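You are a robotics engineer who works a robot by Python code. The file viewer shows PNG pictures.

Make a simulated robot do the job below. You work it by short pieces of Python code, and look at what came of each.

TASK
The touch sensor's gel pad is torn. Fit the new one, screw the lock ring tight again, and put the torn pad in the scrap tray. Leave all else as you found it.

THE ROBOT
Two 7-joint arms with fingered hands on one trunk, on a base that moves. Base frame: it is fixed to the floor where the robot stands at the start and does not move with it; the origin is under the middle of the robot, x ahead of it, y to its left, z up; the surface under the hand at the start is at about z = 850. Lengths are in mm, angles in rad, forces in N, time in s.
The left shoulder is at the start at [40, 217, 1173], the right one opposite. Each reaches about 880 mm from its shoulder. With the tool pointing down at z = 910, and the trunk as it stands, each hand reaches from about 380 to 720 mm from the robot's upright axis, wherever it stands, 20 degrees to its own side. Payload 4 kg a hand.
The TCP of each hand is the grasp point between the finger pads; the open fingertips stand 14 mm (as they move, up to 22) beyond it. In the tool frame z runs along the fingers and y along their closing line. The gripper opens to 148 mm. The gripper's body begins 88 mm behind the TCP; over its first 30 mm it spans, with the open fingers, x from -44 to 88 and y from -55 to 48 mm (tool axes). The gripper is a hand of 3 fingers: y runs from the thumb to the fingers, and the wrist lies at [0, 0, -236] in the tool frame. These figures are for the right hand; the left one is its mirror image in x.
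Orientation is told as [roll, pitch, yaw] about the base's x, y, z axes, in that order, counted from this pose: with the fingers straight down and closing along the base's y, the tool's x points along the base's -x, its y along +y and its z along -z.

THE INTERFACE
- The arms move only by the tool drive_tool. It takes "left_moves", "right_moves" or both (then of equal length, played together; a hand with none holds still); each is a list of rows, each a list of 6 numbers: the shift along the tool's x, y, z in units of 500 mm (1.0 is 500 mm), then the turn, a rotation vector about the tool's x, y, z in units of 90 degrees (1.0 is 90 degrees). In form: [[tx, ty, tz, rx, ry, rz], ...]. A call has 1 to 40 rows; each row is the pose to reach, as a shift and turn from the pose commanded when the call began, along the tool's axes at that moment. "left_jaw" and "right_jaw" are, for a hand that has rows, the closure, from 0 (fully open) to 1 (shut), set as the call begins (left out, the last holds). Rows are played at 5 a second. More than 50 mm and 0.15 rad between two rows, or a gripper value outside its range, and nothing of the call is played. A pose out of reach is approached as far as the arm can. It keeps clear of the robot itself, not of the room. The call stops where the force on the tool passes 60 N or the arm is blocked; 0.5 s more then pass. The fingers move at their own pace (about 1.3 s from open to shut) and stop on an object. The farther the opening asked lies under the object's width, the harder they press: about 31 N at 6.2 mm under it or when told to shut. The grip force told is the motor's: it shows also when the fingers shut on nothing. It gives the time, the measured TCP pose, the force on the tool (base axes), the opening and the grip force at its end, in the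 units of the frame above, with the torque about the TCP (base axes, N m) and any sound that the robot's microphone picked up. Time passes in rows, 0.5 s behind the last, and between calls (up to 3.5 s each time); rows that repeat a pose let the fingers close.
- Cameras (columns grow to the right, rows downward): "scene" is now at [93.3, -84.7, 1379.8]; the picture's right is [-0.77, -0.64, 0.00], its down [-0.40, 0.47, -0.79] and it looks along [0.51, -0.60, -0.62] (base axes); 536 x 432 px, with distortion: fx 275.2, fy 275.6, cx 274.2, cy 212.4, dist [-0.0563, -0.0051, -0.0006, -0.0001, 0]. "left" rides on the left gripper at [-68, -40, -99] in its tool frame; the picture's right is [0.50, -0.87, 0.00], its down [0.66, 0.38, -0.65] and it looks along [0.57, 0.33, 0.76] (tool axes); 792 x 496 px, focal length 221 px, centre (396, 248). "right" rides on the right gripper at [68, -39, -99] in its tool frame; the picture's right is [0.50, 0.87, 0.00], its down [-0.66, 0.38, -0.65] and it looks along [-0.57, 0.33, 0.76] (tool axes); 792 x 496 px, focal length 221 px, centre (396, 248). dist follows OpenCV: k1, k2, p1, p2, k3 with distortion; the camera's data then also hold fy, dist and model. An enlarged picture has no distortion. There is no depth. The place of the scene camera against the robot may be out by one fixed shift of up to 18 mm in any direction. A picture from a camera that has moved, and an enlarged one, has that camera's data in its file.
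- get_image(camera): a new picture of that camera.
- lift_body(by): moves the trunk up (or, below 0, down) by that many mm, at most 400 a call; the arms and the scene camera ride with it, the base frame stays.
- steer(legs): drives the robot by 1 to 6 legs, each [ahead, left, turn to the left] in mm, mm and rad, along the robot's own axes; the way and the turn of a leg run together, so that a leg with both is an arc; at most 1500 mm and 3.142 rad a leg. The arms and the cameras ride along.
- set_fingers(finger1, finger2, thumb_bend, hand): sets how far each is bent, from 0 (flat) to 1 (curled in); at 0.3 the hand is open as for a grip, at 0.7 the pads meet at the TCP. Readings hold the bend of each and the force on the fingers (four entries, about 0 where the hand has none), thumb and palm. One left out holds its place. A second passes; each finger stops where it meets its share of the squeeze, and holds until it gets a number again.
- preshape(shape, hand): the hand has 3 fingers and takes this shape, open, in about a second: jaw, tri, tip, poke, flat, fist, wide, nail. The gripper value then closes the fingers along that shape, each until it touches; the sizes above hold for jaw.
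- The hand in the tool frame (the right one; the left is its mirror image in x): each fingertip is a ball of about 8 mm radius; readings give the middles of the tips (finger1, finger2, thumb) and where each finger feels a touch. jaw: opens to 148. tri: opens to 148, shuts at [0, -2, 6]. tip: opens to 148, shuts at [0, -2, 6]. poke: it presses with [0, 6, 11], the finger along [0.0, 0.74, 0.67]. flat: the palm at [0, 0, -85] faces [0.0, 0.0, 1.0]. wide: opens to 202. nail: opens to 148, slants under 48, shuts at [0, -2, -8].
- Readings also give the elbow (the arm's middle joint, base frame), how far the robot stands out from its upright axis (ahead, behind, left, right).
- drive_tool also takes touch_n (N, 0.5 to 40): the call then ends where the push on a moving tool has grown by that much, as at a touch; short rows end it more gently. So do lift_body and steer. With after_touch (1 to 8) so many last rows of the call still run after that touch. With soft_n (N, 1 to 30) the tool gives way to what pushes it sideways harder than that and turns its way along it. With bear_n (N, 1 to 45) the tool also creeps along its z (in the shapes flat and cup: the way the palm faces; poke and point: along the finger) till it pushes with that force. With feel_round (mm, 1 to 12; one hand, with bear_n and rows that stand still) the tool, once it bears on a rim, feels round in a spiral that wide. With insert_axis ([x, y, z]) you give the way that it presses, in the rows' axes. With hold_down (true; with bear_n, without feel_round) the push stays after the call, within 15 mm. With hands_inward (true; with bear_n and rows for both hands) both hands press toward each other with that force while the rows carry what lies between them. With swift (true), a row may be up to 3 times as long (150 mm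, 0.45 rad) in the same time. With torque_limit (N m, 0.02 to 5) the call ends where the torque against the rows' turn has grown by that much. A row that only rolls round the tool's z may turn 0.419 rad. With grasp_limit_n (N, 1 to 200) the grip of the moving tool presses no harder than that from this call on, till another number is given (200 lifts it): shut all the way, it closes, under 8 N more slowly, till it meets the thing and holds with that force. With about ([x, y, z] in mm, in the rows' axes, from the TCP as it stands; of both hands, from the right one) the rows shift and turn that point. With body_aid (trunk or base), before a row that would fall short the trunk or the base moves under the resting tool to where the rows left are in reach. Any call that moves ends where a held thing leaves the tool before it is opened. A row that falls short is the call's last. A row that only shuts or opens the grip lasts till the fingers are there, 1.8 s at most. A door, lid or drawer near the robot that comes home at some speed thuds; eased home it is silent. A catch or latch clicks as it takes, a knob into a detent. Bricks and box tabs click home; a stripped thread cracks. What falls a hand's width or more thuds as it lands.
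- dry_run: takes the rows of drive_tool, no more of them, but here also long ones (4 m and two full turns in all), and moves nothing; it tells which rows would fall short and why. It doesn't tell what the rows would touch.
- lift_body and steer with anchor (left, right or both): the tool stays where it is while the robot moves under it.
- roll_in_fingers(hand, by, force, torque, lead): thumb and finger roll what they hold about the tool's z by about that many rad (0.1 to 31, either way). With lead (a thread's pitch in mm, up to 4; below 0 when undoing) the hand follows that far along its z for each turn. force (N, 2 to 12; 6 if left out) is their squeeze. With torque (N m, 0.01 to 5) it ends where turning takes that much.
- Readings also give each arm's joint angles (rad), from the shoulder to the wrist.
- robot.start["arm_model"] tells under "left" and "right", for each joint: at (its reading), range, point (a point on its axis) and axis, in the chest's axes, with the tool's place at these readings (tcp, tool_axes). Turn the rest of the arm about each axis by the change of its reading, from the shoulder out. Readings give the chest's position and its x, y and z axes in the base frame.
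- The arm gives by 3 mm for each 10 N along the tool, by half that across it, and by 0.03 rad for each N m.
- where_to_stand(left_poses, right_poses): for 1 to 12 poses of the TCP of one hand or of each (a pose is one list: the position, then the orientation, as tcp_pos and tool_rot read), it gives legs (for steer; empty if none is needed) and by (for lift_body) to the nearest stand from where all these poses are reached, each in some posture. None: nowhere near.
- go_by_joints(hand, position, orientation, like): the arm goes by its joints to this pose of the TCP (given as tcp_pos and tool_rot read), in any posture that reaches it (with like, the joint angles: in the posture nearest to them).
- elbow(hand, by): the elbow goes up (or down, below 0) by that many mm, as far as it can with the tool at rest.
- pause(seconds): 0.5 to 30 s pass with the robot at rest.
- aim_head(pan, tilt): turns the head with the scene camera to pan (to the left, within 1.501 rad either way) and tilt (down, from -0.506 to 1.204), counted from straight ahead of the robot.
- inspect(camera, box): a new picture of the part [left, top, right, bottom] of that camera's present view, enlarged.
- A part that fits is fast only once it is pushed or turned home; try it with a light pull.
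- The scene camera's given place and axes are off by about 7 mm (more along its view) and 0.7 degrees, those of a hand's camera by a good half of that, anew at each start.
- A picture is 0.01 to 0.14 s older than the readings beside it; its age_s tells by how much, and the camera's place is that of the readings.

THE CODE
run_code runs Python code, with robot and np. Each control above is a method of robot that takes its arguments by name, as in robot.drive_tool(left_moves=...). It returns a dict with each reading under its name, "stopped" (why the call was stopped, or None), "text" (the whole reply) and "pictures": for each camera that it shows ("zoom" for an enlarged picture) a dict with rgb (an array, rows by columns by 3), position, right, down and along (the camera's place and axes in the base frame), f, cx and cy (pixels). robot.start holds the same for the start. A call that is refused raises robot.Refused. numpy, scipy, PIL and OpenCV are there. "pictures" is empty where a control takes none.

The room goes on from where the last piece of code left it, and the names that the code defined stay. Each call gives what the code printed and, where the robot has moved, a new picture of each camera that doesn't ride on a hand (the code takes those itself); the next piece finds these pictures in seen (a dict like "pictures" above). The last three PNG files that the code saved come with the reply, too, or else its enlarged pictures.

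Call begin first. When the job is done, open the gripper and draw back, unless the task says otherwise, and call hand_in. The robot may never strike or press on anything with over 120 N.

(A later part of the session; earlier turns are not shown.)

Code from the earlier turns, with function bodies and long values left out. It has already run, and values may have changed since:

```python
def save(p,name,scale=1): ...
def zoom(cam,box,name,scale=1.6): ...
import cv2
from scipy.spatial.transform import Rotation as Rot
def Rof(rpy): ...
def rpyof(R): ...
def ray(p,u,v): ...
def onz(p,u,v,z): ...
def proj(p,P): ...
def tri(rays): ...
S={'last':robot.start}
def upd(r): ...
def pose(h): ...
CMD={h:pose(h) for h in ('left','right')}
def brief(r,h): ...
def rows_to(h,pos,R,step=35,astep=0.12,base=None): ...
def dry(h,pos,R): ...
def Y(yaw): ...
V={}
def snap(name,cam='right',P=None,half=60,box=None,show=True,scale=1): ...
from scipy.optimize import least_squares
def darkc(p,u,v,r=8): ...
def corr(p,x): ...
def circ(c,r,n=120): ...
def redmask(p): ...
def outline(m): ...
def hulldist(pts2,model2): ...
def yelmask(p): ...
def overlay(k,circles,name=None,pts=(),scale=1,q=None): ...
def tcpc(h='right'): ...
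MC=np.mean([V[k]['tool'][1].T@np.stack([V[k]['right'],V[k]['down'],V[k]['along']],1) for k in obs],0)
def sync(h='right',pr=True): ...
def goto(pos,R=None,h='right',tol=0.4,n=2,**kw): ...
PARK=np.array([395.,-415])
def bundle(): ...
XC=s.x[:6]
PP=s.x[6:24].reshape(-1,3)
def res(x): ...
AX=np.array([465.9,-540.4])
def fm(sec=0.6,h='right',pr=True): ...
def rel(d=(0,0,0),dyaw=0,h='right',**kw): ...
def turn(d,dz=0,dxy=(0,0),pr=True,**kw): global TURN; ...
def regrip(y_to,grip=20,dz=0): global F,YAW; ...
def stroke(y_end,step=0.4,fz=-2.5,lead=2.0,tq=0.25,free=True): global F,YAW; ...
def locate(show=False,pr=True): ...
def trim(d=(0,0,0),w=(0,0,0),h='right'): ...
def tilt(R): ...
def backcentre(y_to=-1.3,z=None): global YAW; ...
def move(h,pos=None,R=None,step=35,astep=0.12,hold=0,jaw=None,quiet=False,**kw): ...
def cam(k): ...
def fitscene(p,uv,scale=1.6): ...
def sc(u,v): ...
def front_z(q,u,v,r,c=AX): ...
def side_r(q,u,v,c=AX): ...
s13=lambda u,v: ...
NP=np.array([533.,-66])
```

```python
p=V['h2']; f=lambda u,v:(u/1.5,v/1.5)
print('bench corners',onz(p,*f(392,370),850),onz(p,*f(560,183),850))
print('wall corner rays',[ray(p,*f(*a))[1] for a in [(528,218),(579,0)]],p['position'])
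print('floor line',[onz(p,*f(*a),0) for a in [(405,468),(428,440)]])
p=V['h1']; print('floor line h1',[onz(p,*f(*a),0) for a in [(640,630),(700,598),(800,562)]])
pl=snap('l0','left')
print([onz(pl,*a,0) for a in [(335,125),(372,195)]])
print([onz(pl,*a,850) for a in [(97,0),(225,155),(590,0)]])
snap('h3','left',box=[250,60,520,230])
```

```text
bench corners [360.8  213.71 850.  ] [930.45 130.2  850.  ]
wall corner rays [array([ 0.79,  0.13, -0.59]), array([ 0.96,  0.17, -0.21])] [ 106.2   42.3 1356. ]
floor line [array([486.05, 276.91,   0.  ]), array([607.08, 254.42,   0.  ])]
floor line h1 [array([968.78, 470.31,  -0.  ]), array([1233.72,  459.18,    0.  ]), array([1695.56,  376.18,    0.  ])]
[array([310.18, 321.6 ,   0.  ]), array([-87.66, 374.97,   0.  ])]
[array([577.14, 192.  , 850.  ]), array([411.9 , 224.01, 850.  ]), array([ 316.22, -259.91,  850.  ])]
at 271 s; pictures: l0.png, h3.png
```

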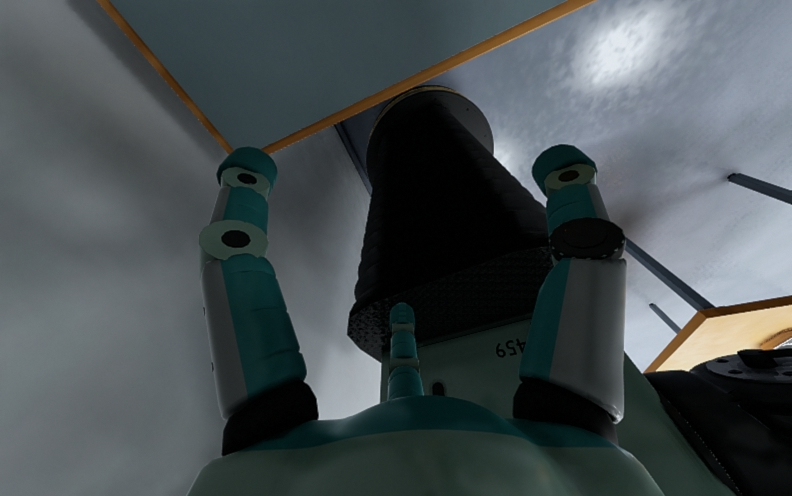

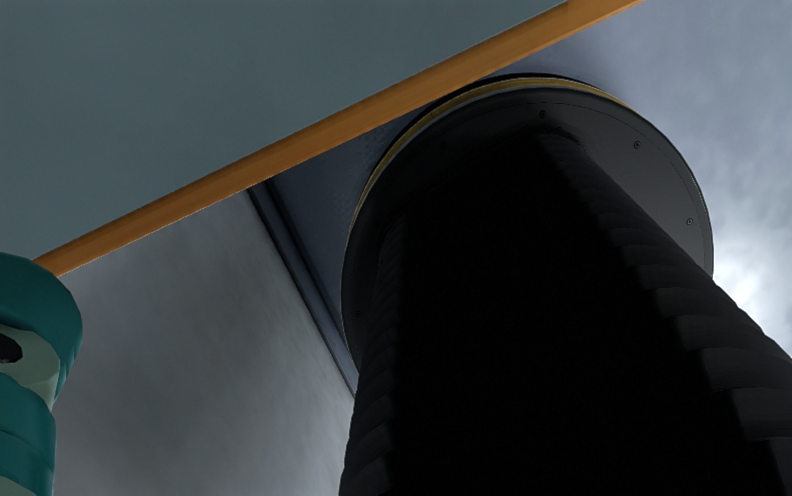

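```python
AM=robot.start['arm_model']
def fk(h,qv,allp=False):
    m=AM[h]; T=np.eye(4); pts=[]
    for i in range(7):
        a=np.array(m['axis'][i]);a/=np.linalg.norm(a); p=np.array(m['point'][i])
        pts.append((T@np.r_[p,1])[:3])
        Rr=Rot.from_rotvec(a*(qv[i]-m['at'][i])).as_matrix(); Ti=np.eye(4); Ti[:3,:3]=Rr; Ti[:3,3]=p-Rr@p; T=T@Ti
    c=np.array(S['last']['chest position']); A=np.array(S['last']['chest axes']).T
    tcp=c+A@(T@np.r_[m['tcp'],1])[:3]; R=A@T[:3,:3]@np.array(m['tool_axes']).T
    if allp: return tcp,R,np.array([c+A@p for p in pts])
    return tcp,R
print(fk('right',S['last']['right_joint angles']),S['last']['right_tcp_pos'])
def ik(h,pos,R,q0,w=2.0):
    rg=np.array(AM[h]['range'])
    def res(qv):
        t,Rr=fk(h,qv); return np.r_[t-pos,300*Rot.from_matrix(Rr.T@R).as_rotvec(),w*(qv-q0)]
    s=least_squares(res,np.clip(q0,rg[:,0]+.06,rg[:,1]-.06),bounds=(rg[:,0]+.05,rg[:,1]-.05)); return s.x,np.linalg.norm(s.fun[:6])
qn=np.array(S['last']['right_joint angles'])
qf=qn.copy(); qf[0]+=np.pi; qf[1]=np.pi-qf[1]; qf[2]-=np.pi; print(qf,fk('right',qf)[0])
for P in ([*NP,865],[*NP,960],[485,-253,965],[*AX,990],[*AX,930],[*PARK,869],[356,-450,1130]):
    qv,e=ik('right',np.array(P,float),Y(0),qf); print(P,qv,round(e,1),'elbow',fk('right',qv,True)[2][3])
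print(fk('left',S['last']['left_joint angles'],True)[2])
qa_,e=ik('right',np.array([300.,-520,1130]),Y(0),qn); print(qa_,e)
qb_=qa_.copy(); qb_[0]+=np.pi; qb_[1]=np.pi-qb_[1]; qb_[2]-=np.pi; qb_,e=ik('right',np.array([300.,-520,1130]),Y(0),qb_); print(qb_,e)
for s_ in np.linspace(0,1,9):
    t,R,pts=fk('right',qa_+s_*(qb_-qa_),True); print(t,pts[3])
```

```text
(array([ 480.14, -252.04,  967.41]), array([[-0.99,  0.11,  0.  ],
       [ 0.11,  0.99, -0.  ],
       [-0.01, -0.  , -1.  ]])) [484.3, -253.7, 964.7]
[ 2.2   0.65 -2.44  1.85 -1.51  1.23  2.21] [ 480.17 -252.13  967.4 ]
[np.float64(533.0), np.float64(-66.0), 865] [ 1.84  0.18 -2.29  1.47 -1.48  1.13  2.33] 0.0 elbow [ 396.11 -258.21 1250.25]
[np.float64(533.0), np.float64(-66.0), 960] [ 2.02  0.2  -2.25  1.5  -1.39  1.28  2.22] 0.0 elbow [ 375.96 -266.05 1311.33]
[485, -253, 965] [ 2.18  0.65 -2.43  1.82 -1.5   1.23  2.08] 0.0 elbow [ 301.48 -420.38 1328.57]
[np.float64(465.9), np.float64(-540.4), 990] [ 2.29  1.11 -2.52  1.38 -1.71  1.63  1.16] 0.0 elbow [ 190.34 -535.14 1271.77]
[np.float64(465.9), np.float64(-540.4), 930] [ 2.16  1.12 -2.52  1.39 -1.66  1.46  1.24] 0.0 elbow [ 199.26 -537.02 1249.21]
[np.float64(395.0), np.float64(-415.0), 869] [ 2.11  1.19 -2.52  1.97 -1.91  1.29  1.89] 0.0 elbow [ 184.17 -547.75 1231.06]
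[356, -450, 1130] [ 2.85  1.22 -2.52  1.86 -1.93  2.2   1.29] 0.1 elbow [ 104.35 -552.87 1301.41]
[[  40.4   147.3  1172.53]
 [  40.4   217.4  1172.41]
 [ 109.61  231.81 1256.23]
 [ 281.56  237.37 1447.68]
 [ 304.97  149.38 1425.07]
 [ 308.78  -17.82 1337.34]
 [ 308.82  -17.8  1282.34]]
[ 0.19  2.29 -0.31  1.83 -1.37  1.61  1.09] 0.049810378536185945
[ 2.92  1.45 -2.39  1.82 -2.56  2.81  0.69] 13.866765187108136
[ 300.03 -519.98 1129.99] [  24.8  -496.45 1407.75]
[ 242.92 -557.05 1111.2 ] [ -37.4  -523.36 1356.02]
[ 211.91 -566.3  1072.95] [ -68.1  -545.19 1290.92]
[ 210.05 -556.74 1035.24] [ -66.77 -561.77 1228.05]
[ 229.93 -538.6  1012.83] [ -39.91 -573.18 1180.99]
[ 260.05 -520.88 1012.49] [   0.87 -579.77 1158.48]
[ 289.43 -509.74 1034.42] [  41.76 -582.05 1162.74]
[ 309.23 -508.05 1074.78] [  69.84 -580.63 1189.47]
[ 312.84 -515.89 1127.03] [  75.85 -576.1  1229.13]
at 271 s; pictures: none, as the robot has not moved
```

```python
move('right',[420,-330,1020],Y(0),quiet=True)
move('right',[340,-520,1070],Y(0))
qn=np.array(S['last']['right_joint angles'])
for P in ([340,-520,1070],[360,-480,1040],[380,-420,1040]):
    qb_,e=ik('right',np.array(P,float),Y(0),np.array([2.4,1.1,-2.35,1.8,-1.8,1.6,1.5])); print(P,qb_,e)
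    for s_ in np.linspace(0,1,7):
        t,R,pts=fk('right',qn+s_*(qb_-qn),True); print('   ',t,pts[3],R[:,2])
```

```text
t 275.5 stopped: None | tcp_pos=[339.4, -521.6, 1068.6] tool_rot=[0.0, -0.001, 0.007] force=[-0.8, -0.6, 0.2] torque=[-0.03, 0.0, 0.0] opening=43.0 finger_force=0.1 finger forces=[0.1, 0.0, 0.0, 0.0, 0.1, 0.1] joint angles=[0.082, 1.963, -0.045, 1.84, -1.756, 1.82, 1.223]
   extra {"right joints allow a turn about the tool's z of": [1.92, -4.189]}
[340, -520, 1070] [ 2.85  1.46 -2.52  1.83 -2.27  2.37  1.01] 0.06802584328270676
    [ 337.23 -518.94 1071.35] [  59.52 -555.48 1313.  ] [ 0. -0. -1.]
    [ 297.47 -548.46 1052.95] [  13.15 -569.43 1270.8 ] [ 0.02  0.07 -1.  ]
    [ 285.55 -546.54 1023.14] [   1.3  -578.56 1220.81] [ 0.03  0.15 -0.99]
    [ 298.12 -528.13 1003.88] [  18.75 -583.06 1183.61] [ 0.02  0.21 -0.98]
    [ 320.79 -510.06 1006.34] [  50.03 -583.78 1172.13] [ 0.    0.2  -0.98]
    [ 338.61 -505.45 1030.56] [  75.94 -581.92 1187.64] [-0.01  0.12 -0.99]
    [ 340.06 -519.97 1069.99] [  80.62 -578.65 1220.11] [-0.  0. -1.]
[360, -480, 1040] [ 2.7   1.38 -2.52  1.91 -2.05  2.07  1.32] 0.029826022091035635
    [ 337.23 -518.94 1071.35] [  59.52 -555.48 1313.  ] [ 0. -0. -1.]
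    [ 303.31 -537.84 1042.24] [  17.87 -570.68 1267.48] [ 0.03  0.09 -1.  ]
    [ 298.28 -524.68 1006.52] [  11.43 -579.98 1217.29] [ 0.04  0.2  -0.98]
    [ 315.27 -495.73  984.52] [  33.67 -583.69 1182.69] [ 0.02  0.26 -0.97]
    [ 339.22 -469.78  984.38] [  68.34 -582.85 1176.06] [-0.    0.24 -0.97]
    [ 357.24 -462.14 1004.54] [  95.67 -578.89 1198.25] [-0.01  0.15 -0.99]
    [ 360.03 -479.99 1039.99] [  99.18 -573.13 1238.96] [-0.  0. -1.]
[380, -420, 1040] [ 2.57  1.23 -2.45  1.99 -1.87  1.86  1.59] 0.011215148606354688
    [ 337.23 -518.94 1071.35] [  59.52 -555.48 1313.  ] [ 0. -0. -1.]
    [ 310.45 -523.77 1032.29] [  24.23 -572.85 1260.43] [ 0.03  0.13 -0.99]
    [ 314.7  -494.06  993.68] [  27.88 -581.96 1207.96] [ 0.04  0.26 -0.97]
    [ 337.46 -449.28  974.6 ] [  61.14 -583.31 1177.36] [ 0.02  0.32 -0.95]
    [ 362.   -411.61  978.73] [ 104.55 -578.24 1181.01] [-0.02  0.3  -0.95]
    [ 378.16 -399.08 1001.64] [ 135.58 -568.52 1218.3 ] [-0.02  0.18 -0.98]
    [ 380.01 -420.   1040.  ] [ 135.86 -555.82 1276.59] [-0.  0. -1.]
at 275 s; pictures: scene
```

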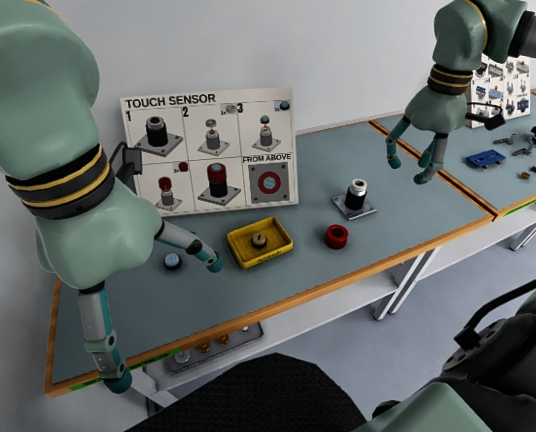

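```python
r=upd(robot.elbow(hand='right',by=-90)); brief(r,'right'); print(r['right_elbow'])
qn=np.array(S['last']['right_joint angles'])
P=np.array([370,-450,1040.])
qb_,e=ik('right',P,Y(0),np.array([2.4,1.1,-2.35,1.8,-1.8,1.6,1.5])); print(P,qb_,e)
zs=[]
for s_ in np.linspace(0,1,7):
    t,R,pts=fk('right',qn+s_*(qb_-qn),True); print('   ',t,pts[3],R[:,2]); zs.append(t[2])
```

```text
t 277.2 stopped: None | tcp_pos=[339.2, -521.5, 1068.9] tool_rot=[-0.002, -0.001, 0.007] force=[0.6, -0.1, 0.8] torque=[-0.02, 0.0, 0.0] opening=43.0 finger_force=0.1 finger forces=[0.0, 0.1, 0.0, 0.1, 0.0, 0.0] joint angles=[-0.227, 1.676, 0.567, 1.841, -2.272, 2.375, 1.012]
[75.9, -578.2, 1219.5]
[ 370. -450. 1040.] [ 2.63  1.3  -2.5   1.95 -1.94  1.94  1.47] 0.01704732620254294
    [ 334.66 -519.15 1071.96] [  75.19 -578.66 1221.11] [ 0. -0. -1.]
    [ 327.2  -514.99 1043.4 ] [  63.07 -581.97 1197.91] [ 0.01  0.07 -1.  ]
    [ 336.43 -491.32 1017.26] [  72.04 -582.02 1176.37] [ 0.    0.14 -0.99]
    [ 354.66 -459.3  1004.06] [  95.49 -579.07 1169.98] [-0.    0.18 -0.98]
    [ 371.16 -434.28 1005.95] [ 119.92 -574.19 1185.43] [-0.01  0.16 -0.99]
    [ 378.07 -429.47 1019.56] [ 130.27 -568.85 1219.97] [-0.01  0.09 -1.  ]
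    [ 370.01 -449.99 1040.  ] [ 115.43 -564.32 1262.28] [-0.  0. -1.]
at 277 s; pictures: scene
```

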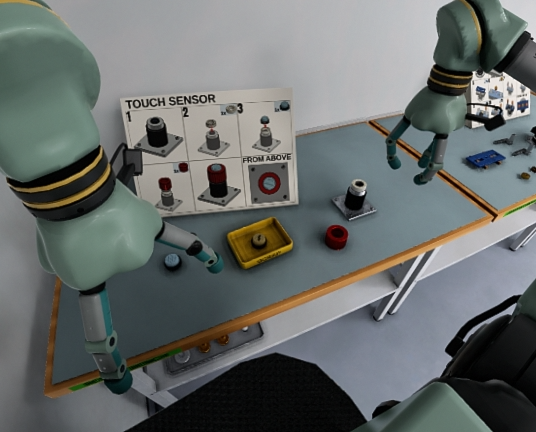

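```python
r=upd(robot.go_by_joints(hand='right',position=[370.,-450.,1040.],orientation=[0.,0.,0.],like=[float(x) for x in qb_])); brief(r,'right'); print(r['right_elbow'],r['left_elbow'],r['left_force'])
CMD['right']=(np.array([370.,-450,1040]),Y(0))
dry('right',[430,-260,990],Y(0))
dry('right',[*NP,950],Y(0))
dry('right',[*NP,865],Y(0))
```

```text
t 283.4 stopped: None | tcp_pos=[368.6, -450.4, 1040.2] tool_rot=[0.003, -0.002, 0.005] force=[-0.3, -0.5, -0.8] torque=[-0.03, -0.03, 0.01] opening=43.0 finger_force=0.2 finger forces=[0.0, 0.0, 0.0, 0.0, 0.1, 0.0] joint angles=[2.597, 1.333, -2.416, 1.963, -1.988, 2.012, 1.443]
[116.3, -566.9, 1250.4] [282.2, 237.4, 1446.8] [0.0, -0.2, 0.2]
every row is in reach
right fingertips at the last pose, as now bent (base frame): [[404.0, -245.0, 984.0], [456.0, -245.0, 984.0], [430.0, -290.0, 984.0]]
every row is in reach
right fingertips at the last pose, as now bent (base frame): [[507.0, -51.0, 944.0], [559.0, -51.0, 944.0], [533.0, -96.0, 944.0]]
every row is in reach
right fingertips at the last pose, as now bent (base frame): [[507.0, -51.0, 859.0], [559.0, -51.0, 859.0], [533.0, -96.0, 859.0]]
at 283 s; pictures: scene
```

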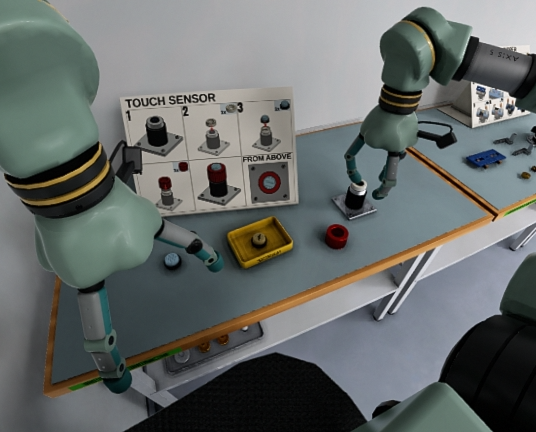

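```python
r=move('right',[440,-280,985],Y(0),step=30,quiet=True); print(r['right_elbow'],r['left_force'],r['stopped'])
r=move('right',[500,-150,950],Y(0.3),step=25,quiet=True,jaw=0.55); print(r['right_elbow'],r['left_force'],r['stopped'],r['left_elbow'])
r=upd(robot.aim_head(pan=-0.2,tilt=0.7))
snap('n0',P=[*NP,865],half=50)
```

```text
[261.0, -494.3, 1261.4] [0.3, -0.5, -0.2] None
[354.5, -384.0, 1253.6] [0.5, 0.2, 0.2] None [277.9, 238.9, 1449.3]
at 288 s; pictures: scene, n0.png
```

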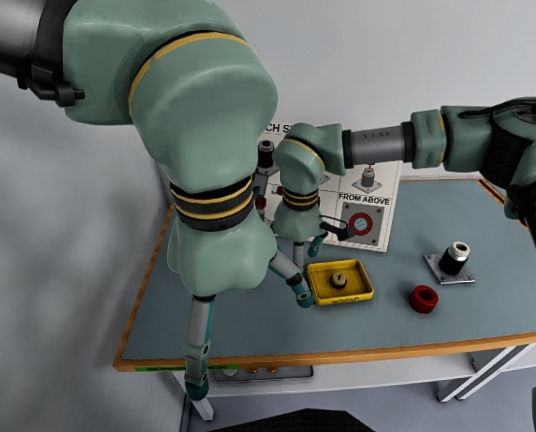

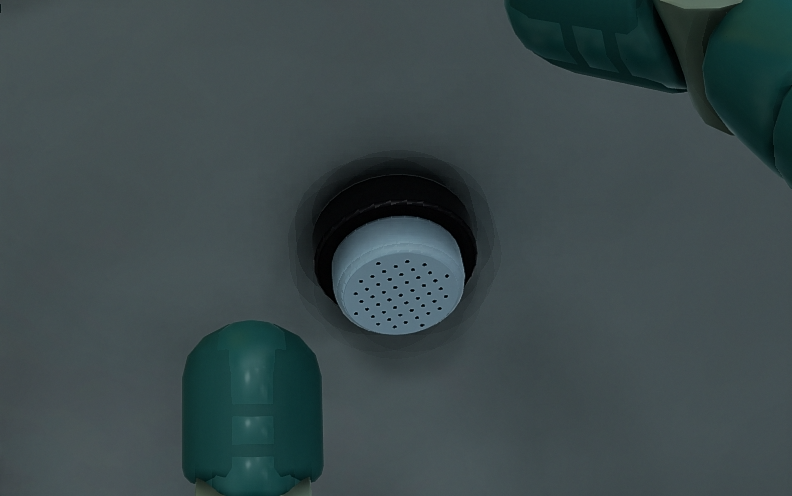

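```python
def dots(p,uv0=None,rad=120):
    a=p['rgb'].astype(float); g=a.mean(2)
    bg=cv2.medianBlur(g.astype(np.uint8),21).astype(float)
    m=((g<0.6*bg)&(bg>60)).astype(np.uint8)
    n,lab,st,ce=cv2.connectedComponentsWithStats(m)
    ok=[i for i in range(1,n) if 3<=st[i,4]<=90 and st[i,2]<14 and st[i,3]<14 and (uv0 is None or np.hypot(*(ce[i]-uv0))<rad)]
    D=ce[ok]; med=np.median(D,0); dd=np.linalg.norm(D-med,axis=1); D=D[dd<1.75*np.median(dd)]
    return D
def padtop(k,z):
    q=cam(k); D=dots(V[k],np.array([396,280]),160); P=np.array([onz(q,u,v,z) for u,v in D]); c=P.mean(0)
    return c,len(D),np.sqrt(((P-c)**2).sum(1).mean())
print(padtop('n0',872))
r=move('right',[*NP,925],Y(0.3),step=20,quiet=True); print(r['right_elbow'],r['left_force'],r['stopped'],r['right_joint angles'])
snap('n1',P=[*NP,865],half=50); print(padtop('n1',872))
r=move('right',[*NP,925],Y(2.4),quiet=True); print(r['right_elbow'],r['left_force'],r['stopped'],r['right_joint angles'])
snap('n2',P=[*NP,865],half=50); print(padtop('n2',872))
for z in (870,872,874,876): print(z,[padtop(k,z)[0][:2] for k in ('n0','n1','n2')])
```

```text
(array([538.09, -60.15, 872.  ]), 49, np.float64(7.931166077169391))
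[392.6, -301.1, 1231.5] [-0.6, 0.4, -0.4] None [1.763, 0.312, -1.904, 1.527, -1.829, 1.555, 1.976]
(array([538.41, -59.57, 872.  ]), 49, np.float64(7.910032962450943))
[389.1, -290.9, 1250.1] [-0.3, 0.2, -0.6] None [1.82, 0.284, -2.004, 1.518, -1.723, 1.466, -0.115]
(array([537.96, -58.53, 872.  ]), 49, np.float64(7.964276194879147))
870 [array([539.14, -58.45]), array([539.2, -58.7]), array([537.  , -58.23])]
872 [array([538.09, -60.15]), array([538.41, -59.57]), array([537.96, -58.53])]
874 [array([537.04, -61.85]), array([537.62, -60.43]), array([538.92, -58.84])]
876 [array([536.  , -63.55]), array([536.84, -61.3 ]), array([539.88, -59.14])]
at 295 s; pictures: scene, n1.png, n2.png
```

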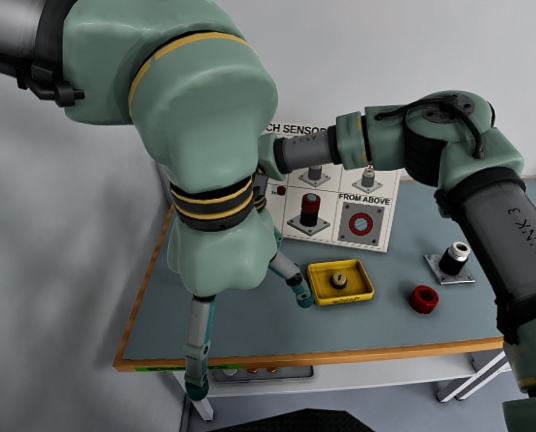

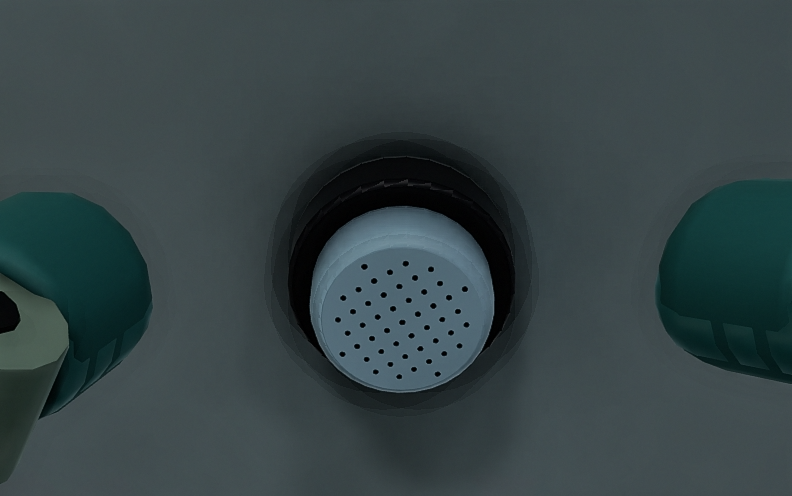

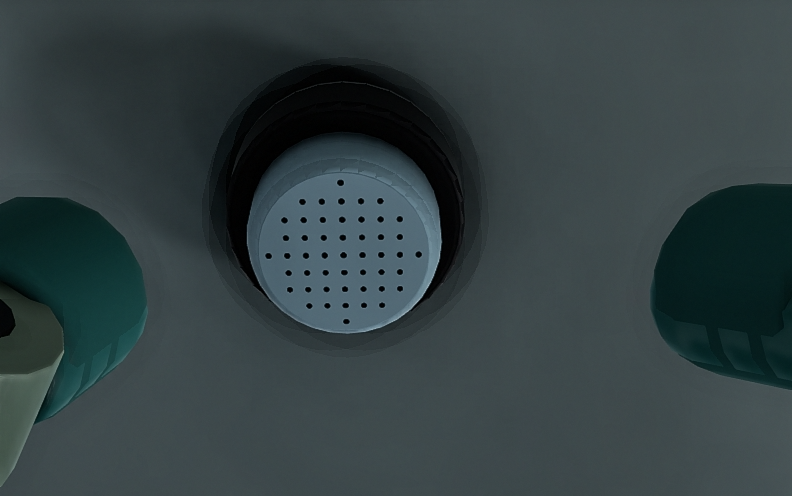

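```python
NP=np.array([538.2,-59.2])
def intool(p):
    """camera of picture p in the tool frame (with the mount correction)"""
    q=dict(p); q['position']=np.array([68.3,-39.5,-99.0]); U,_,Vt=np.linalg.svd(MC); M=U@Vt
    q['right'],q['down'],q['along']=M[:,0],M[:,1],M[:,2]; return corr(q,XC)
def padtool(k=None,zt=None,uv0=None):
    """centre of the pad's top in the tool frame; depth from the dots' spread (7.93 rms)"""
    p=V[k]; q=intool(p); D=dots(p,uv0 if uv0 is not None else np.array([396,280]),200)
    def at(z):
        P=np.array([onz(q,u,v,z) for u,v in D]); c=P.mean(0); return c,np.sqrt(((P-c)**2).sum(1).mean()),P
    c0,s0,_=at(0.); z=q['position'][2]+(0-q['position'][2])*7.93/s0
    c,s,P=at(z if zt is None else zt); ev=np.linalg.eigvalsh(np.cov(P[:,:2].T))
    return c,len(D),np.sqrt(ev[1]/ev[0])
print(padtool('n1'),padtool('n2'))
move('right',[*NP,885],Y(2.4),step=15,quiet=True,jaw=0.62)
snap('n3',box=[316,160,476,290]); c,n,a=padtool('n3'); print(c,n,a,S['last']['right_tcp_pos'],S['last']['right_tool_rot'])
e=CMD['right'][1]@np.r_[c[:2],0]; print('err',e)
```

```text
(array([-7.55,  4.11, 53.47]), 49, np.float64(1.0031001923861884)) (array([-0.52, -9.26, 52.83]), 49, np.float64(1.001777881228354))
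[ 1.26 -0.8  13.53] 49 1.0016535338405808 [537.2, -60.0, 886.1] [0.003, 0.0, 2.399]
err [ 1.47 -0.26  0.  ]
at 296 s; pictures: scene, n3.png
```

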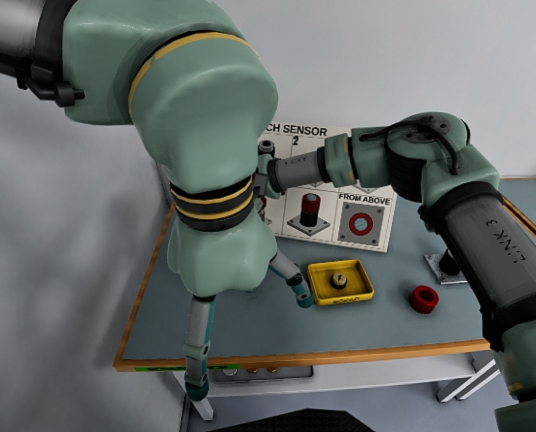

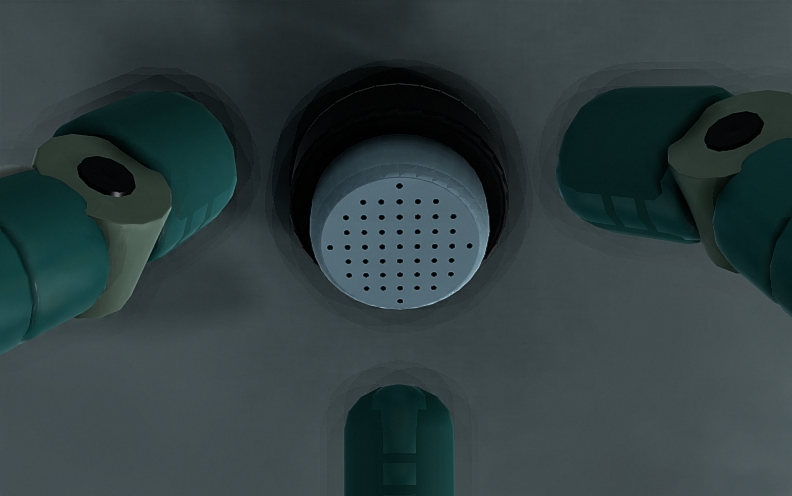

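```python
rel([e[0],e[1],-13],step=5,quiet=True,jaw=0.68)
r=rel([0,0,-11],step=0.7,touch_n=2.5)
F,r=fm()
snap('n4',box=[316,180,476,310]); c,n,a=padtool('n4'); print(c,n,a,CMD['right'][0])
```

```text
t 300.0 stopped: stopped in row 14 (right hand): the force on the tool changed by as much as was asked; the commanded pose now lies on the row's line, as far along as the tool got | tcp_pos=[539.3, -60.2, 865.3] tool_rot=[0.003, 0.0, 2.399] force=[-0.1, 0.3, 0.5] torque=[-0.06, 0.05, 0.01] opening=49.4 finger_force=0.0 finger forces=[0.9, 0.6, 0.1, 0.1, 0.0, 0.1] joint angles=[1.705, 0.248, -2.028, 1.45, -1.773, 1.386, -0.087]
   extra {'right_touch': [[27.7, 14.2, 15.0], [-28.6, 12.8, 15.3], None], "right joints allow a turn about the tool's z of": [3.491, -2.793], 'stopped in row 14 (right hand)': "the force on the tool changed by as much as was asked; the commanded pose now lies on the row's line, as far along as the tool got"}
F [0.02 0.05 1.1 ] T [0.06, -0.05, -0.02] tcp [539.4, -60.1, 865.4] [0.001, 0.0, 2.399] open 47.2 grip 0.1 [0.0, 0.0, 0.0, 0.0, 1.5] [[26.6, 15.6, 5.9], [-26.7, 16.0, 6.3], [-0.1, -31.9, 6.2]]
[-1.64 -0.22 -6.99] 49 1.000548284447552 [539.67 -59.46 865.3 ]
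at 301 s; pictures: scene, n4.png
```

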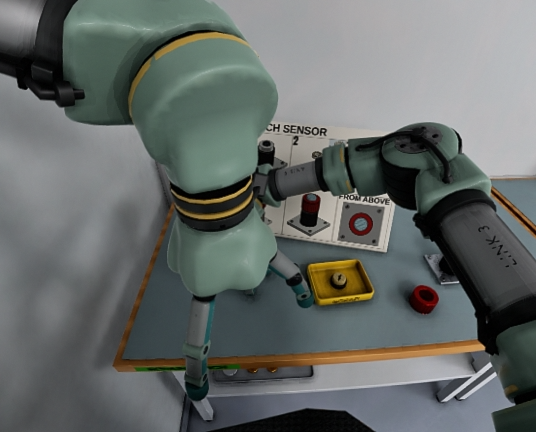

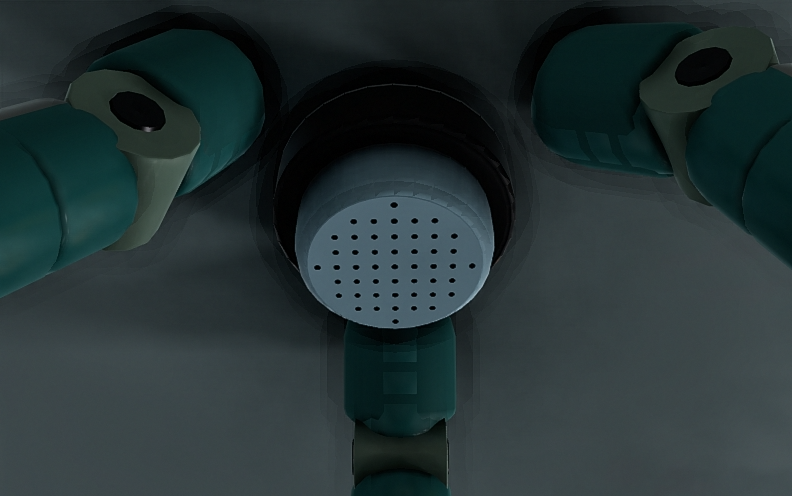

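```python
e=CMD['right'][1]@np.r_[c[:2],0]
rel([0.8*e[0],0.8*e[1],0.1],quiet=True)
snap('n4',box=[316,180,476,310],show=False); print(padtool('n4'))
r=move('right',jaw=1.0,hold=9,grasp_limit_n=5); F,r=fm(); print(r.get('right_touch'))
snap('n5',box=[316,180,476,310]); print(padtool('n5'))
```

```text
(array([-0.43, -0.16, -6.97]), 49, np.float64(1.0016146532468109))
t 303.3 stopped: None | tcp_pos=[538.4, -58.8, 865.3] tool_rot=[0.003, 0.0, 2.399] force=[0.0, 0.6, 2.4] torque=[0.01, 0.0, -0.02] opening=32.6 finger_force=5.4 finger forces=[4.9, 4.9, 0.0, 0.0, 5.2, 0.1] joint angles=[1.705, 0.246, -2.028, 1.454, -1.773, 1.386, -0.082]
   extra {'left_mean force': [-0.06, -0.06, -0.21], 'right_mean force': [0.34, 0.19, 1.67], 'right_touch': [[17.5, 9.8, 6.8], [-17.1, 10.0, 7.2], [-0.6, -19.1, 6.5]], "right joints allow a turn about the tool's z of": [3.491, -2.793]}
F [-0.03 -0.28  1.02] T [0.01, 0.02, -0.02] tcp [538.4, -58.8, 865.3] [0.003, 0.0, 2.399] open 32.6 grip 5.0 [5.0, 4.7, 0.0, 0.0, 5.2] [[21.7, 12.9, 6.1], [-22.3, 12.7, 5.9], [0.1, -24.2, 6.7]]
[[16.4, 10.3, 6.9], [-17.8, 10.1, 7.3], [0.9, -20.0, 7.4]]
(array([ 0.55,  0.31, -6.84]), 49, np.float64(1.0057236090300148))
at 304 s; pictures: scene, n5.png
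```

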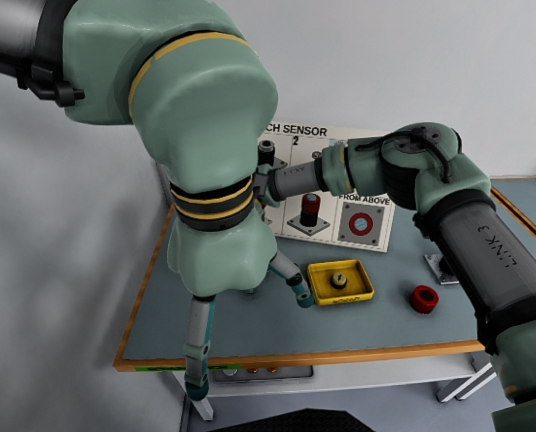

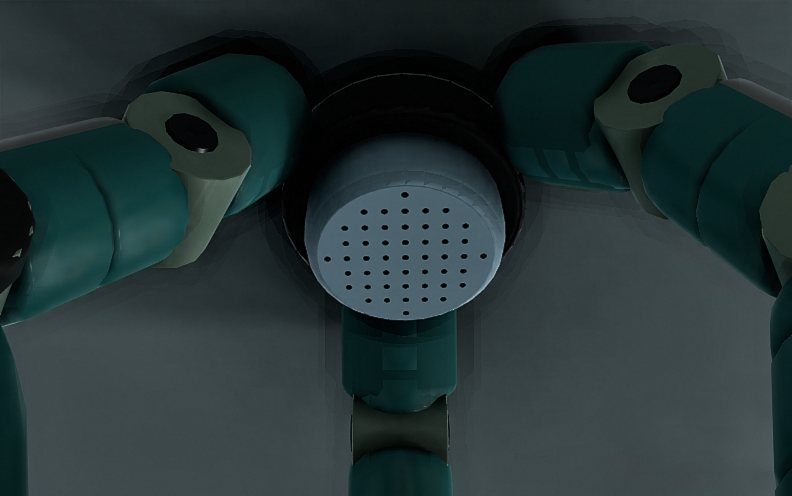

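```python
r=rel([0,0,8],step=2,hold=2,quiet=True); print(r['right_opening'],r['right_finger forces'],r.get('right_touch'),r['stopped'])
snap('n6',box=[316,180,476,310],show=False); print(padtool('n6'))
r=rel([0,0,50],step=10,hold=2,quiet=True); print(r['right_opening'],r['right_finger forces'],r.get('right_touch'),r['stopped'])
snap('n6',box=[316,180,476,310]); print(padtool('n6'))
```

```text
32.6 [4.5, 4.4, 0.0, 0.0, 4.4, 0.0] [[16.8, 9.7, 5.4], [-16.9, 9.4, 6.3], [-0.5, -18.1, 5.9]] None
(array([ 0.53,  0.33, -6.77]), 49, np.float64(1.0071860512226765))
33.1 [4.5, 4.6, 0.0, 0.0, 4.2, 0.1] [[15.8, 9.9, 6.0], [-15.1, 10.2, 5.8], [-0.4, -17.8, 5.0]] None
(array([ 2.09, -0.81, -9.85]), 51, np.float64(1.0201881377232054))
at 307 s; pictures: scene, n6.png
```

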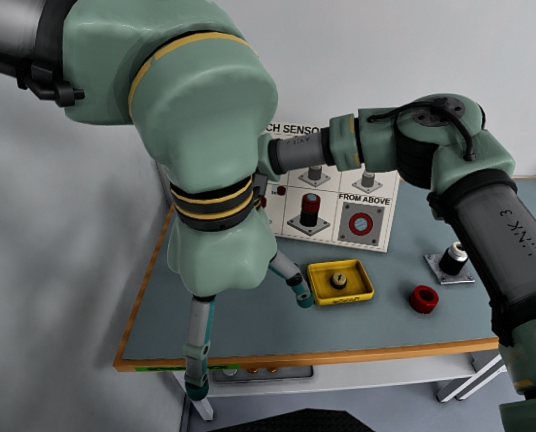

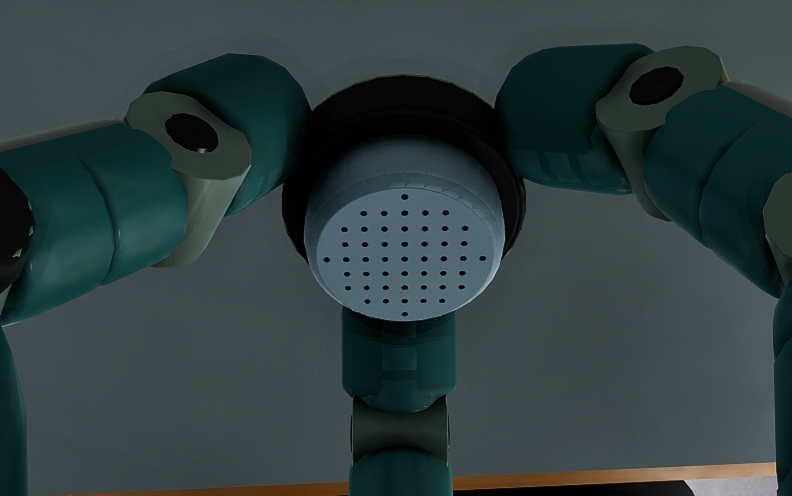

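```python
def dots(p,uv0=None,rad=120):
    a=p['rgb'].astype(float); g=a.mean(2)
    bg=cv2.medianBlur(g.astype(np.uint8),21).astype(float)
    m=((g<0.6*bg)&(bg>55)).astype(np.uint8)
    n,lab,st,ce=cv2.connectedComponentsWithStats(m)
    ok=[i for i in range(1,n) if 3<=st[i,4]<=110 and st[i,2]<15 and st[i,3]<15 and (uv0 is None or np.hypot(*(ce[i]-uv0))<rad)]
    ma=np.median(st[ok,4]); ok=[i for i in ok if st[i,4]>0.5*ma]
    D=ce[ok]
    while len(D)>49:
        c=np.median(D,0); Ci=np.linalg.inv(np.cov(D.T)); dd=np.einsum('ij,jk,ik->i',D-c,Ci,D-c); D=np.delete(D,dd.argmax(),0)
    return D
print(padtool('n6'))
for P,y in [([490,-150,960],0.6),([430,-300,990],0.6),([420,-450,1000],0.6),([*AX,1000],0.6),([*AX,1000],2.4)]:
    r=move('right',P,Y(y),step=25,quiet=True); print(r['right_tcp_pos'],r['right_joint angles'],r['right_opening'],r['stopped'])
    if r['stopped']: break
r=upd(robot.aim_head(pan=-0.873,tilt=0.66))
t,R,d=locate()
snap('n7',box=[316,180,476,310],show=False); print(padtool('n7'))
snap('n8',box=[296,110,496,310],scale=1.3); V['n8']['d']=d
snap('t2','scene',box=[248,185,298,245],scale=1.6); 
```

```text
(array([ 0.07,  0.47, -6.61]), 49, np.float64(1.0090416255992758))
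[489.9, -151.2, 959.7] [1.868, 0.564, -1.916, 1.801, -1.841, 1.604, 1.663] 34.6 None
[431.1, -300.5, 989.4] [2.051, 0.991, -2.028, 2.025, -1.88, 1.702, 1.408] 34.3 None
[420.0, -450.4, 999.5] [2.199, 1.262, -2.143, 1.824, -1.997, 1.892, 0.869] 34.3 None
[465.2, -543.1, 1001.7] [2.136, 1.196, -2.168, 1.391, -1.965, 1.874, 0.503] 34.3 None
[465.4, -540.3, 999.3] [2.183, 1.178, -2.239, 1.389, -1.916, 1.841, -1.283] 33.6 None
screws 4 cam tcp [ 466.4  -541.02  999.72] corr [-0.37  0.26 -0.04] true [ 466.03 -540.76  999.67] rpy [   0.85   -4.06 2399.6 ]
(array([ 0.29,  0.54, -6.87]), 49, np.float64(1.00580318474401))
at 322 s; pictures: scene, n8.png, t2.png
```

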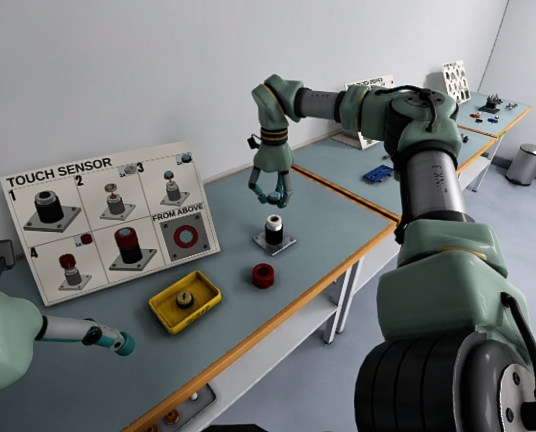

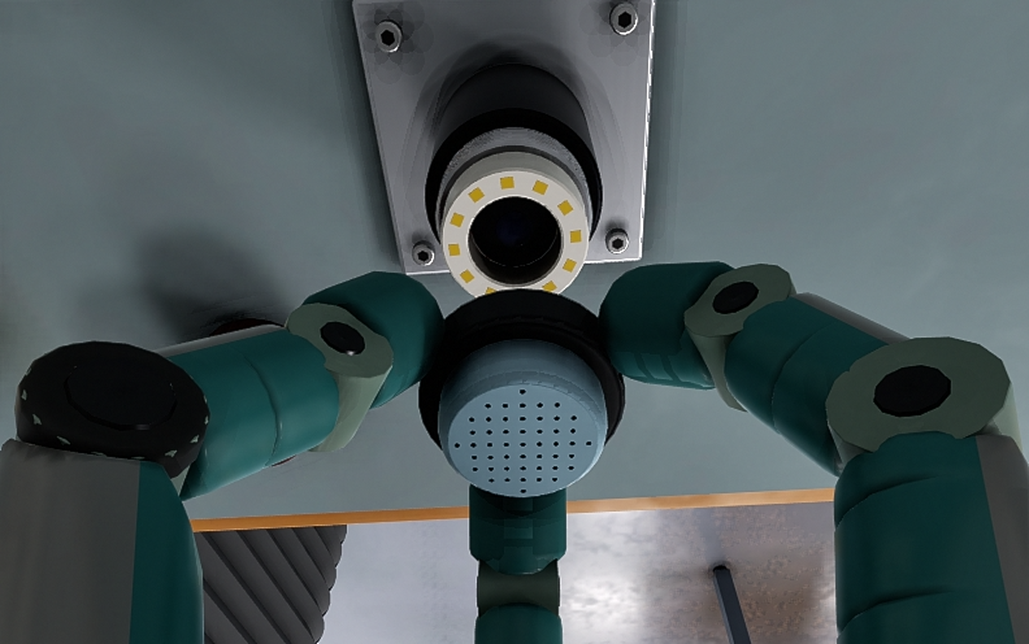

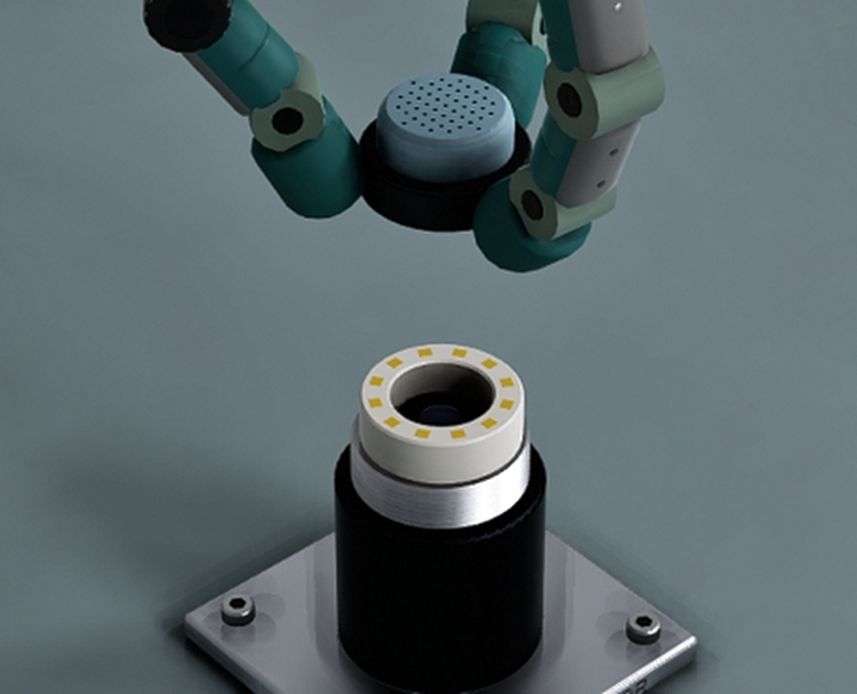

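```python
def screws_in(k):
    p=V[k]; q=corr(p,XC); O=[]
    g=p['rgb'].astype(float).mean(2)
    for i in range(4):
        uv=proj(q,PP[i]); rad=q['f']*1.9/((PP[i]-q['position'])@q['along']); W=int(rad*3.2); u0,v0=int(uv[0]),int(uv[1])
        if not(4<u0<788 and 4<v0<492): continue
        a0,b0=max(0,u0-W),max(0,v0-W); w=g[b0:v0+W+1,a0:u0+W+1]; best=None
        m=(w<max(30,w.min()+25)).astype(np.uint8); n,lab,st,ce=cv2.connectedComponentsWithStats(m,connectivity=4)
        for l in range(1,n):
            x,y,ww,hh,a=st[l]
            if x==0 or y==0 or x+ww>=m.shape[1] or y+hh>=m.shape[0]: continue
            c=ce[l]+[a0,b0]
            if 0.35<a/(np.pi*rad*rad)<1.6 and a/(ww*hh)>0.6 and np.hypot(*(c-uv))<2.2*rad and (best is None or np.hypot(*(c-uv))<np.hypot(*(best-uv))): best=c
        if best is not None: O.append((PP[i],best))
    return O
def camfit(k):
    q0=corr(V[k],XC); O=screws_in(k)
    def mk(x):
        q=dict(q0); q['position']=q0['position']+x[:3]; Rr=Rot.from_rotvec(x[3:]).as_matrix()
        for a in ('right','down','along'): q[a]=Rr@q0[a]
        return q
    if not O: return q0,0
    s=least_squares(lambda x:np.r_[np.concatenate([(proj(mk(x),P)-uv)/0.5 for P,uv in O]),x[:3]/0.8,x[3:]/0.0012],np.zeros(6),x_scale=[1,1,1,.002,.002,.002])
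    return mk(s.x),len(O)
def ledfit(k,z=925.5):
    q,n=camfit(k); a=V[k]['rgb'].astype(float)
    m=((a[...,0]>130)&(a[...,2]<0.5*a[...,0])&(a[...,1]>0.7*a[...,0])).astype(np.uint8)
    nn,lab,st,ce=cv2.connectedComponentsWithStats(m); P=np.array([onz(q,*ce[i],z) for i in range(1,nn)]); A=st[1:,4]
    ok=(np.abs(np.linalg.norm(P[:,:2]-AX,axis=1)-15)<4)&(A>20); ok&=A>0.75*np.median(A[ok]); P=P[ok]
    s=least_squares(lambda x:np.linalg.norm(P[:,:2]-x[:2],axis=1)-x[2],[*AX,15]); return s.x,len(P),n,np.abs(s.fun).max()
snap('n8',box=[296,100,496,225],show=False); print(ledfit('n8'))
move('right',[*AX,1000],Y(-0.74),quiet=True)
snap('n9',box=[296,100,496,225]); print(ledfit('n9'))
move('right',[*AX,1000],Y(2.4),quiet=True)
snap('n10',box=[296,100,496,225],show=False); print(ledfit('n10'))
```

```text
(array([ 464.92, -540.09,   15.79]), 10, 4, np.float64(0.04355953942231139))
(array([ 466.5 , -540.78,   15.79]), 10, 4, np.float64(0.03800913204602807))
(array([ 464.88, -540.09,   15.79]), 10, 4, np.float64(0.017413688914171388))
at 334 s; pictures: scene, n9.png
```

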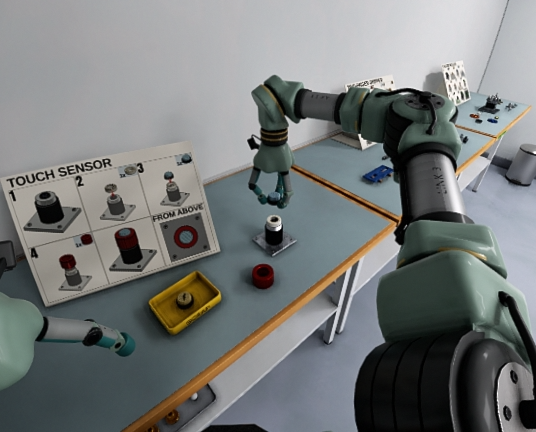

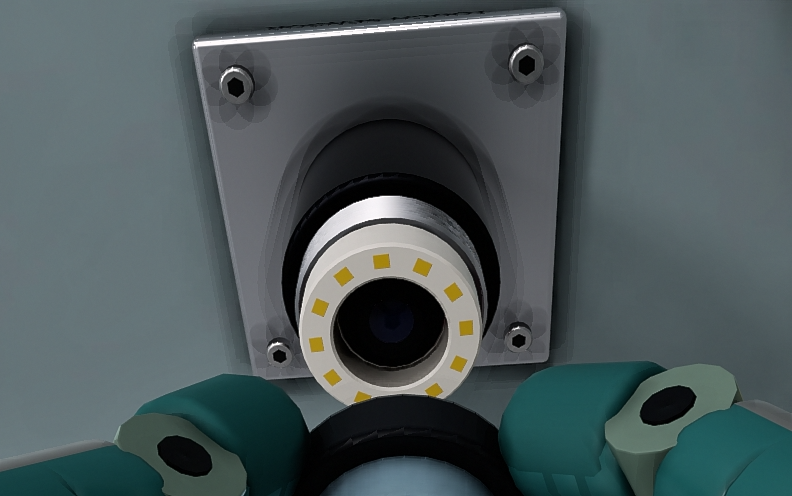

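```python
move('right',[*AX,965],step=12,quiet=True)
r=move('right',[*AX,946],step=3,quiet=True,touch_n=3); print(r['stopped'])
def padworld(show=False):
    snap('w',box=[246,95,546,300],show=show); q,n=camfit('w')
    snap('w2',box=[316,180,476,310],show=False); c,nd,a=padtool('w2')
    qt=intool(V['w']); Mw=np.stack([q['right'],q['down'],q['along']],1); Mt=np.stack([qt['right'],qt['down'],qt['along']],1)
    R=Mw@Mt.T; t=q['position']-R@qt['position']
    top=t+R@c; print('screws',n,'dots',nd,'tcp',t,'pad top',top,'off',top[:2]-AX,'tilt',tilt(R)*1000,'in tool',c); return top
top=padworld(True)
snap('t2','scene',box=[248,195,298,245],scale=1.6); 
```

```text
None
screws 2 dots 49 tcp [ 465.89 -541.31  945.38] pad top [ 466.72 -541.58  953.18] off [ 0.82 -1.18] tilt [3.2 5.2 0. ] in tool [ 0.74 -0.35 -7.8 ]
at 337 s; pictures: scene, w.png, t2.png
```

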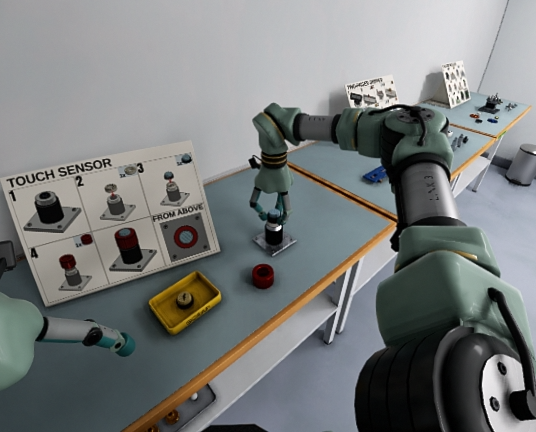

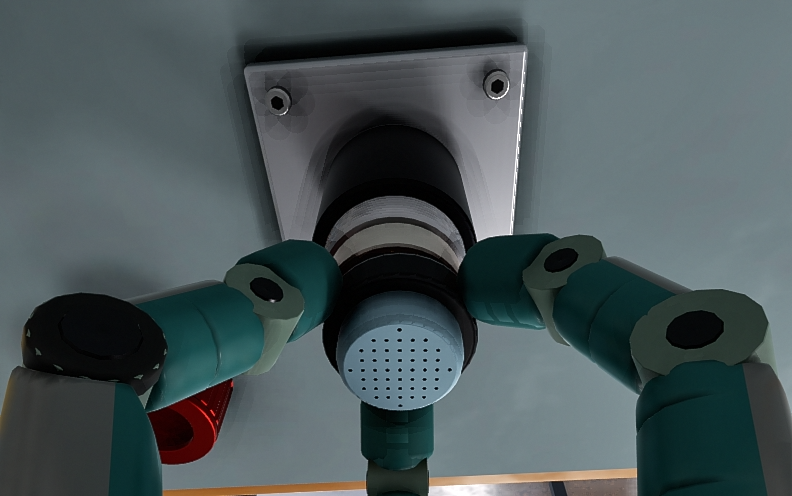

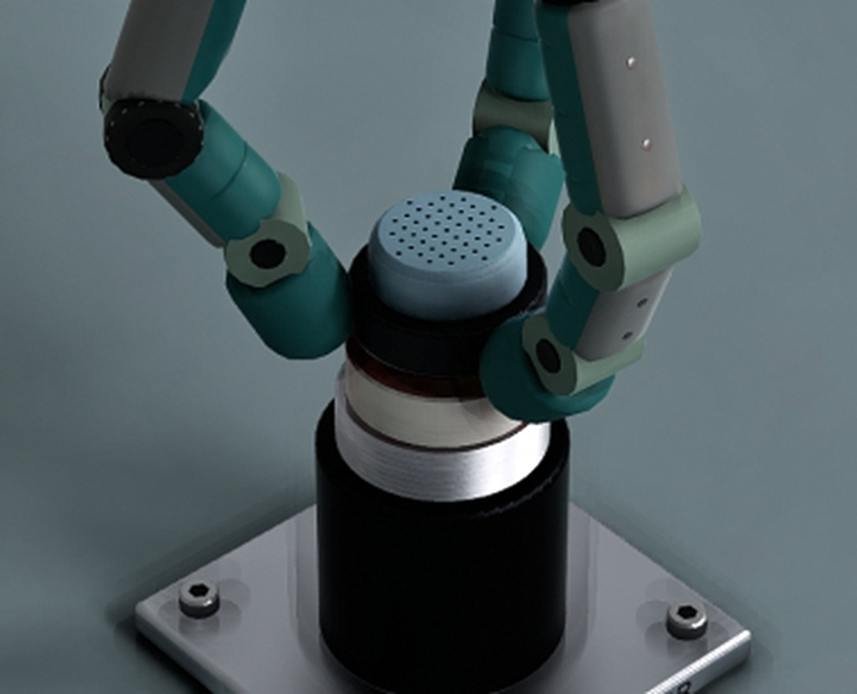

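```python
def padworld(show=False,zt=-6.85):
    snap('w',box=[246,95,546,300],show=show); q,n=camfit('w')
    snap('w2',box=[316,180,476,310],show=False); c,nd,a=padtool('w2',zt); c2=padtool('w2')[0]
    qt=intool(V['w']); Mw=np.stack([q['right'],q['down'],q['along']],1); Mt=np.stack([qt['right'],qt['down'],qt['along']],1)
    R=Mw@Mt.T; t=q['position']-R@qt['position']
    top=t+R@c; print('screws',n,'dots',nd,round(a,3),'tcp',t,'pad top',top,'off',top[:2]-AX,'tilt',tilt(R)*1000,'in tool',c,c2[2]); return top
trim(w=[-0.0025,-0.004,0])
rel([0.3,0.9,-2],step=1,quiet=True,touch_n=3)
top=padworld(True)
snap('t2','scene',box=[248,195,298,245],scale=1.6); 
```

```text
screws 2 dots 49 1.016 tcp [ 466.17 -540.57  943.89] pad top [ 466.16 -540.62  950.74] off [ 0.26 -0.22] tilt [-4.36  1.98  0.  ] in tool [ 0.04  0.07 -6.85] -7.789123971655839
at 338 s; pictures: scene, w.png, t2.png
```

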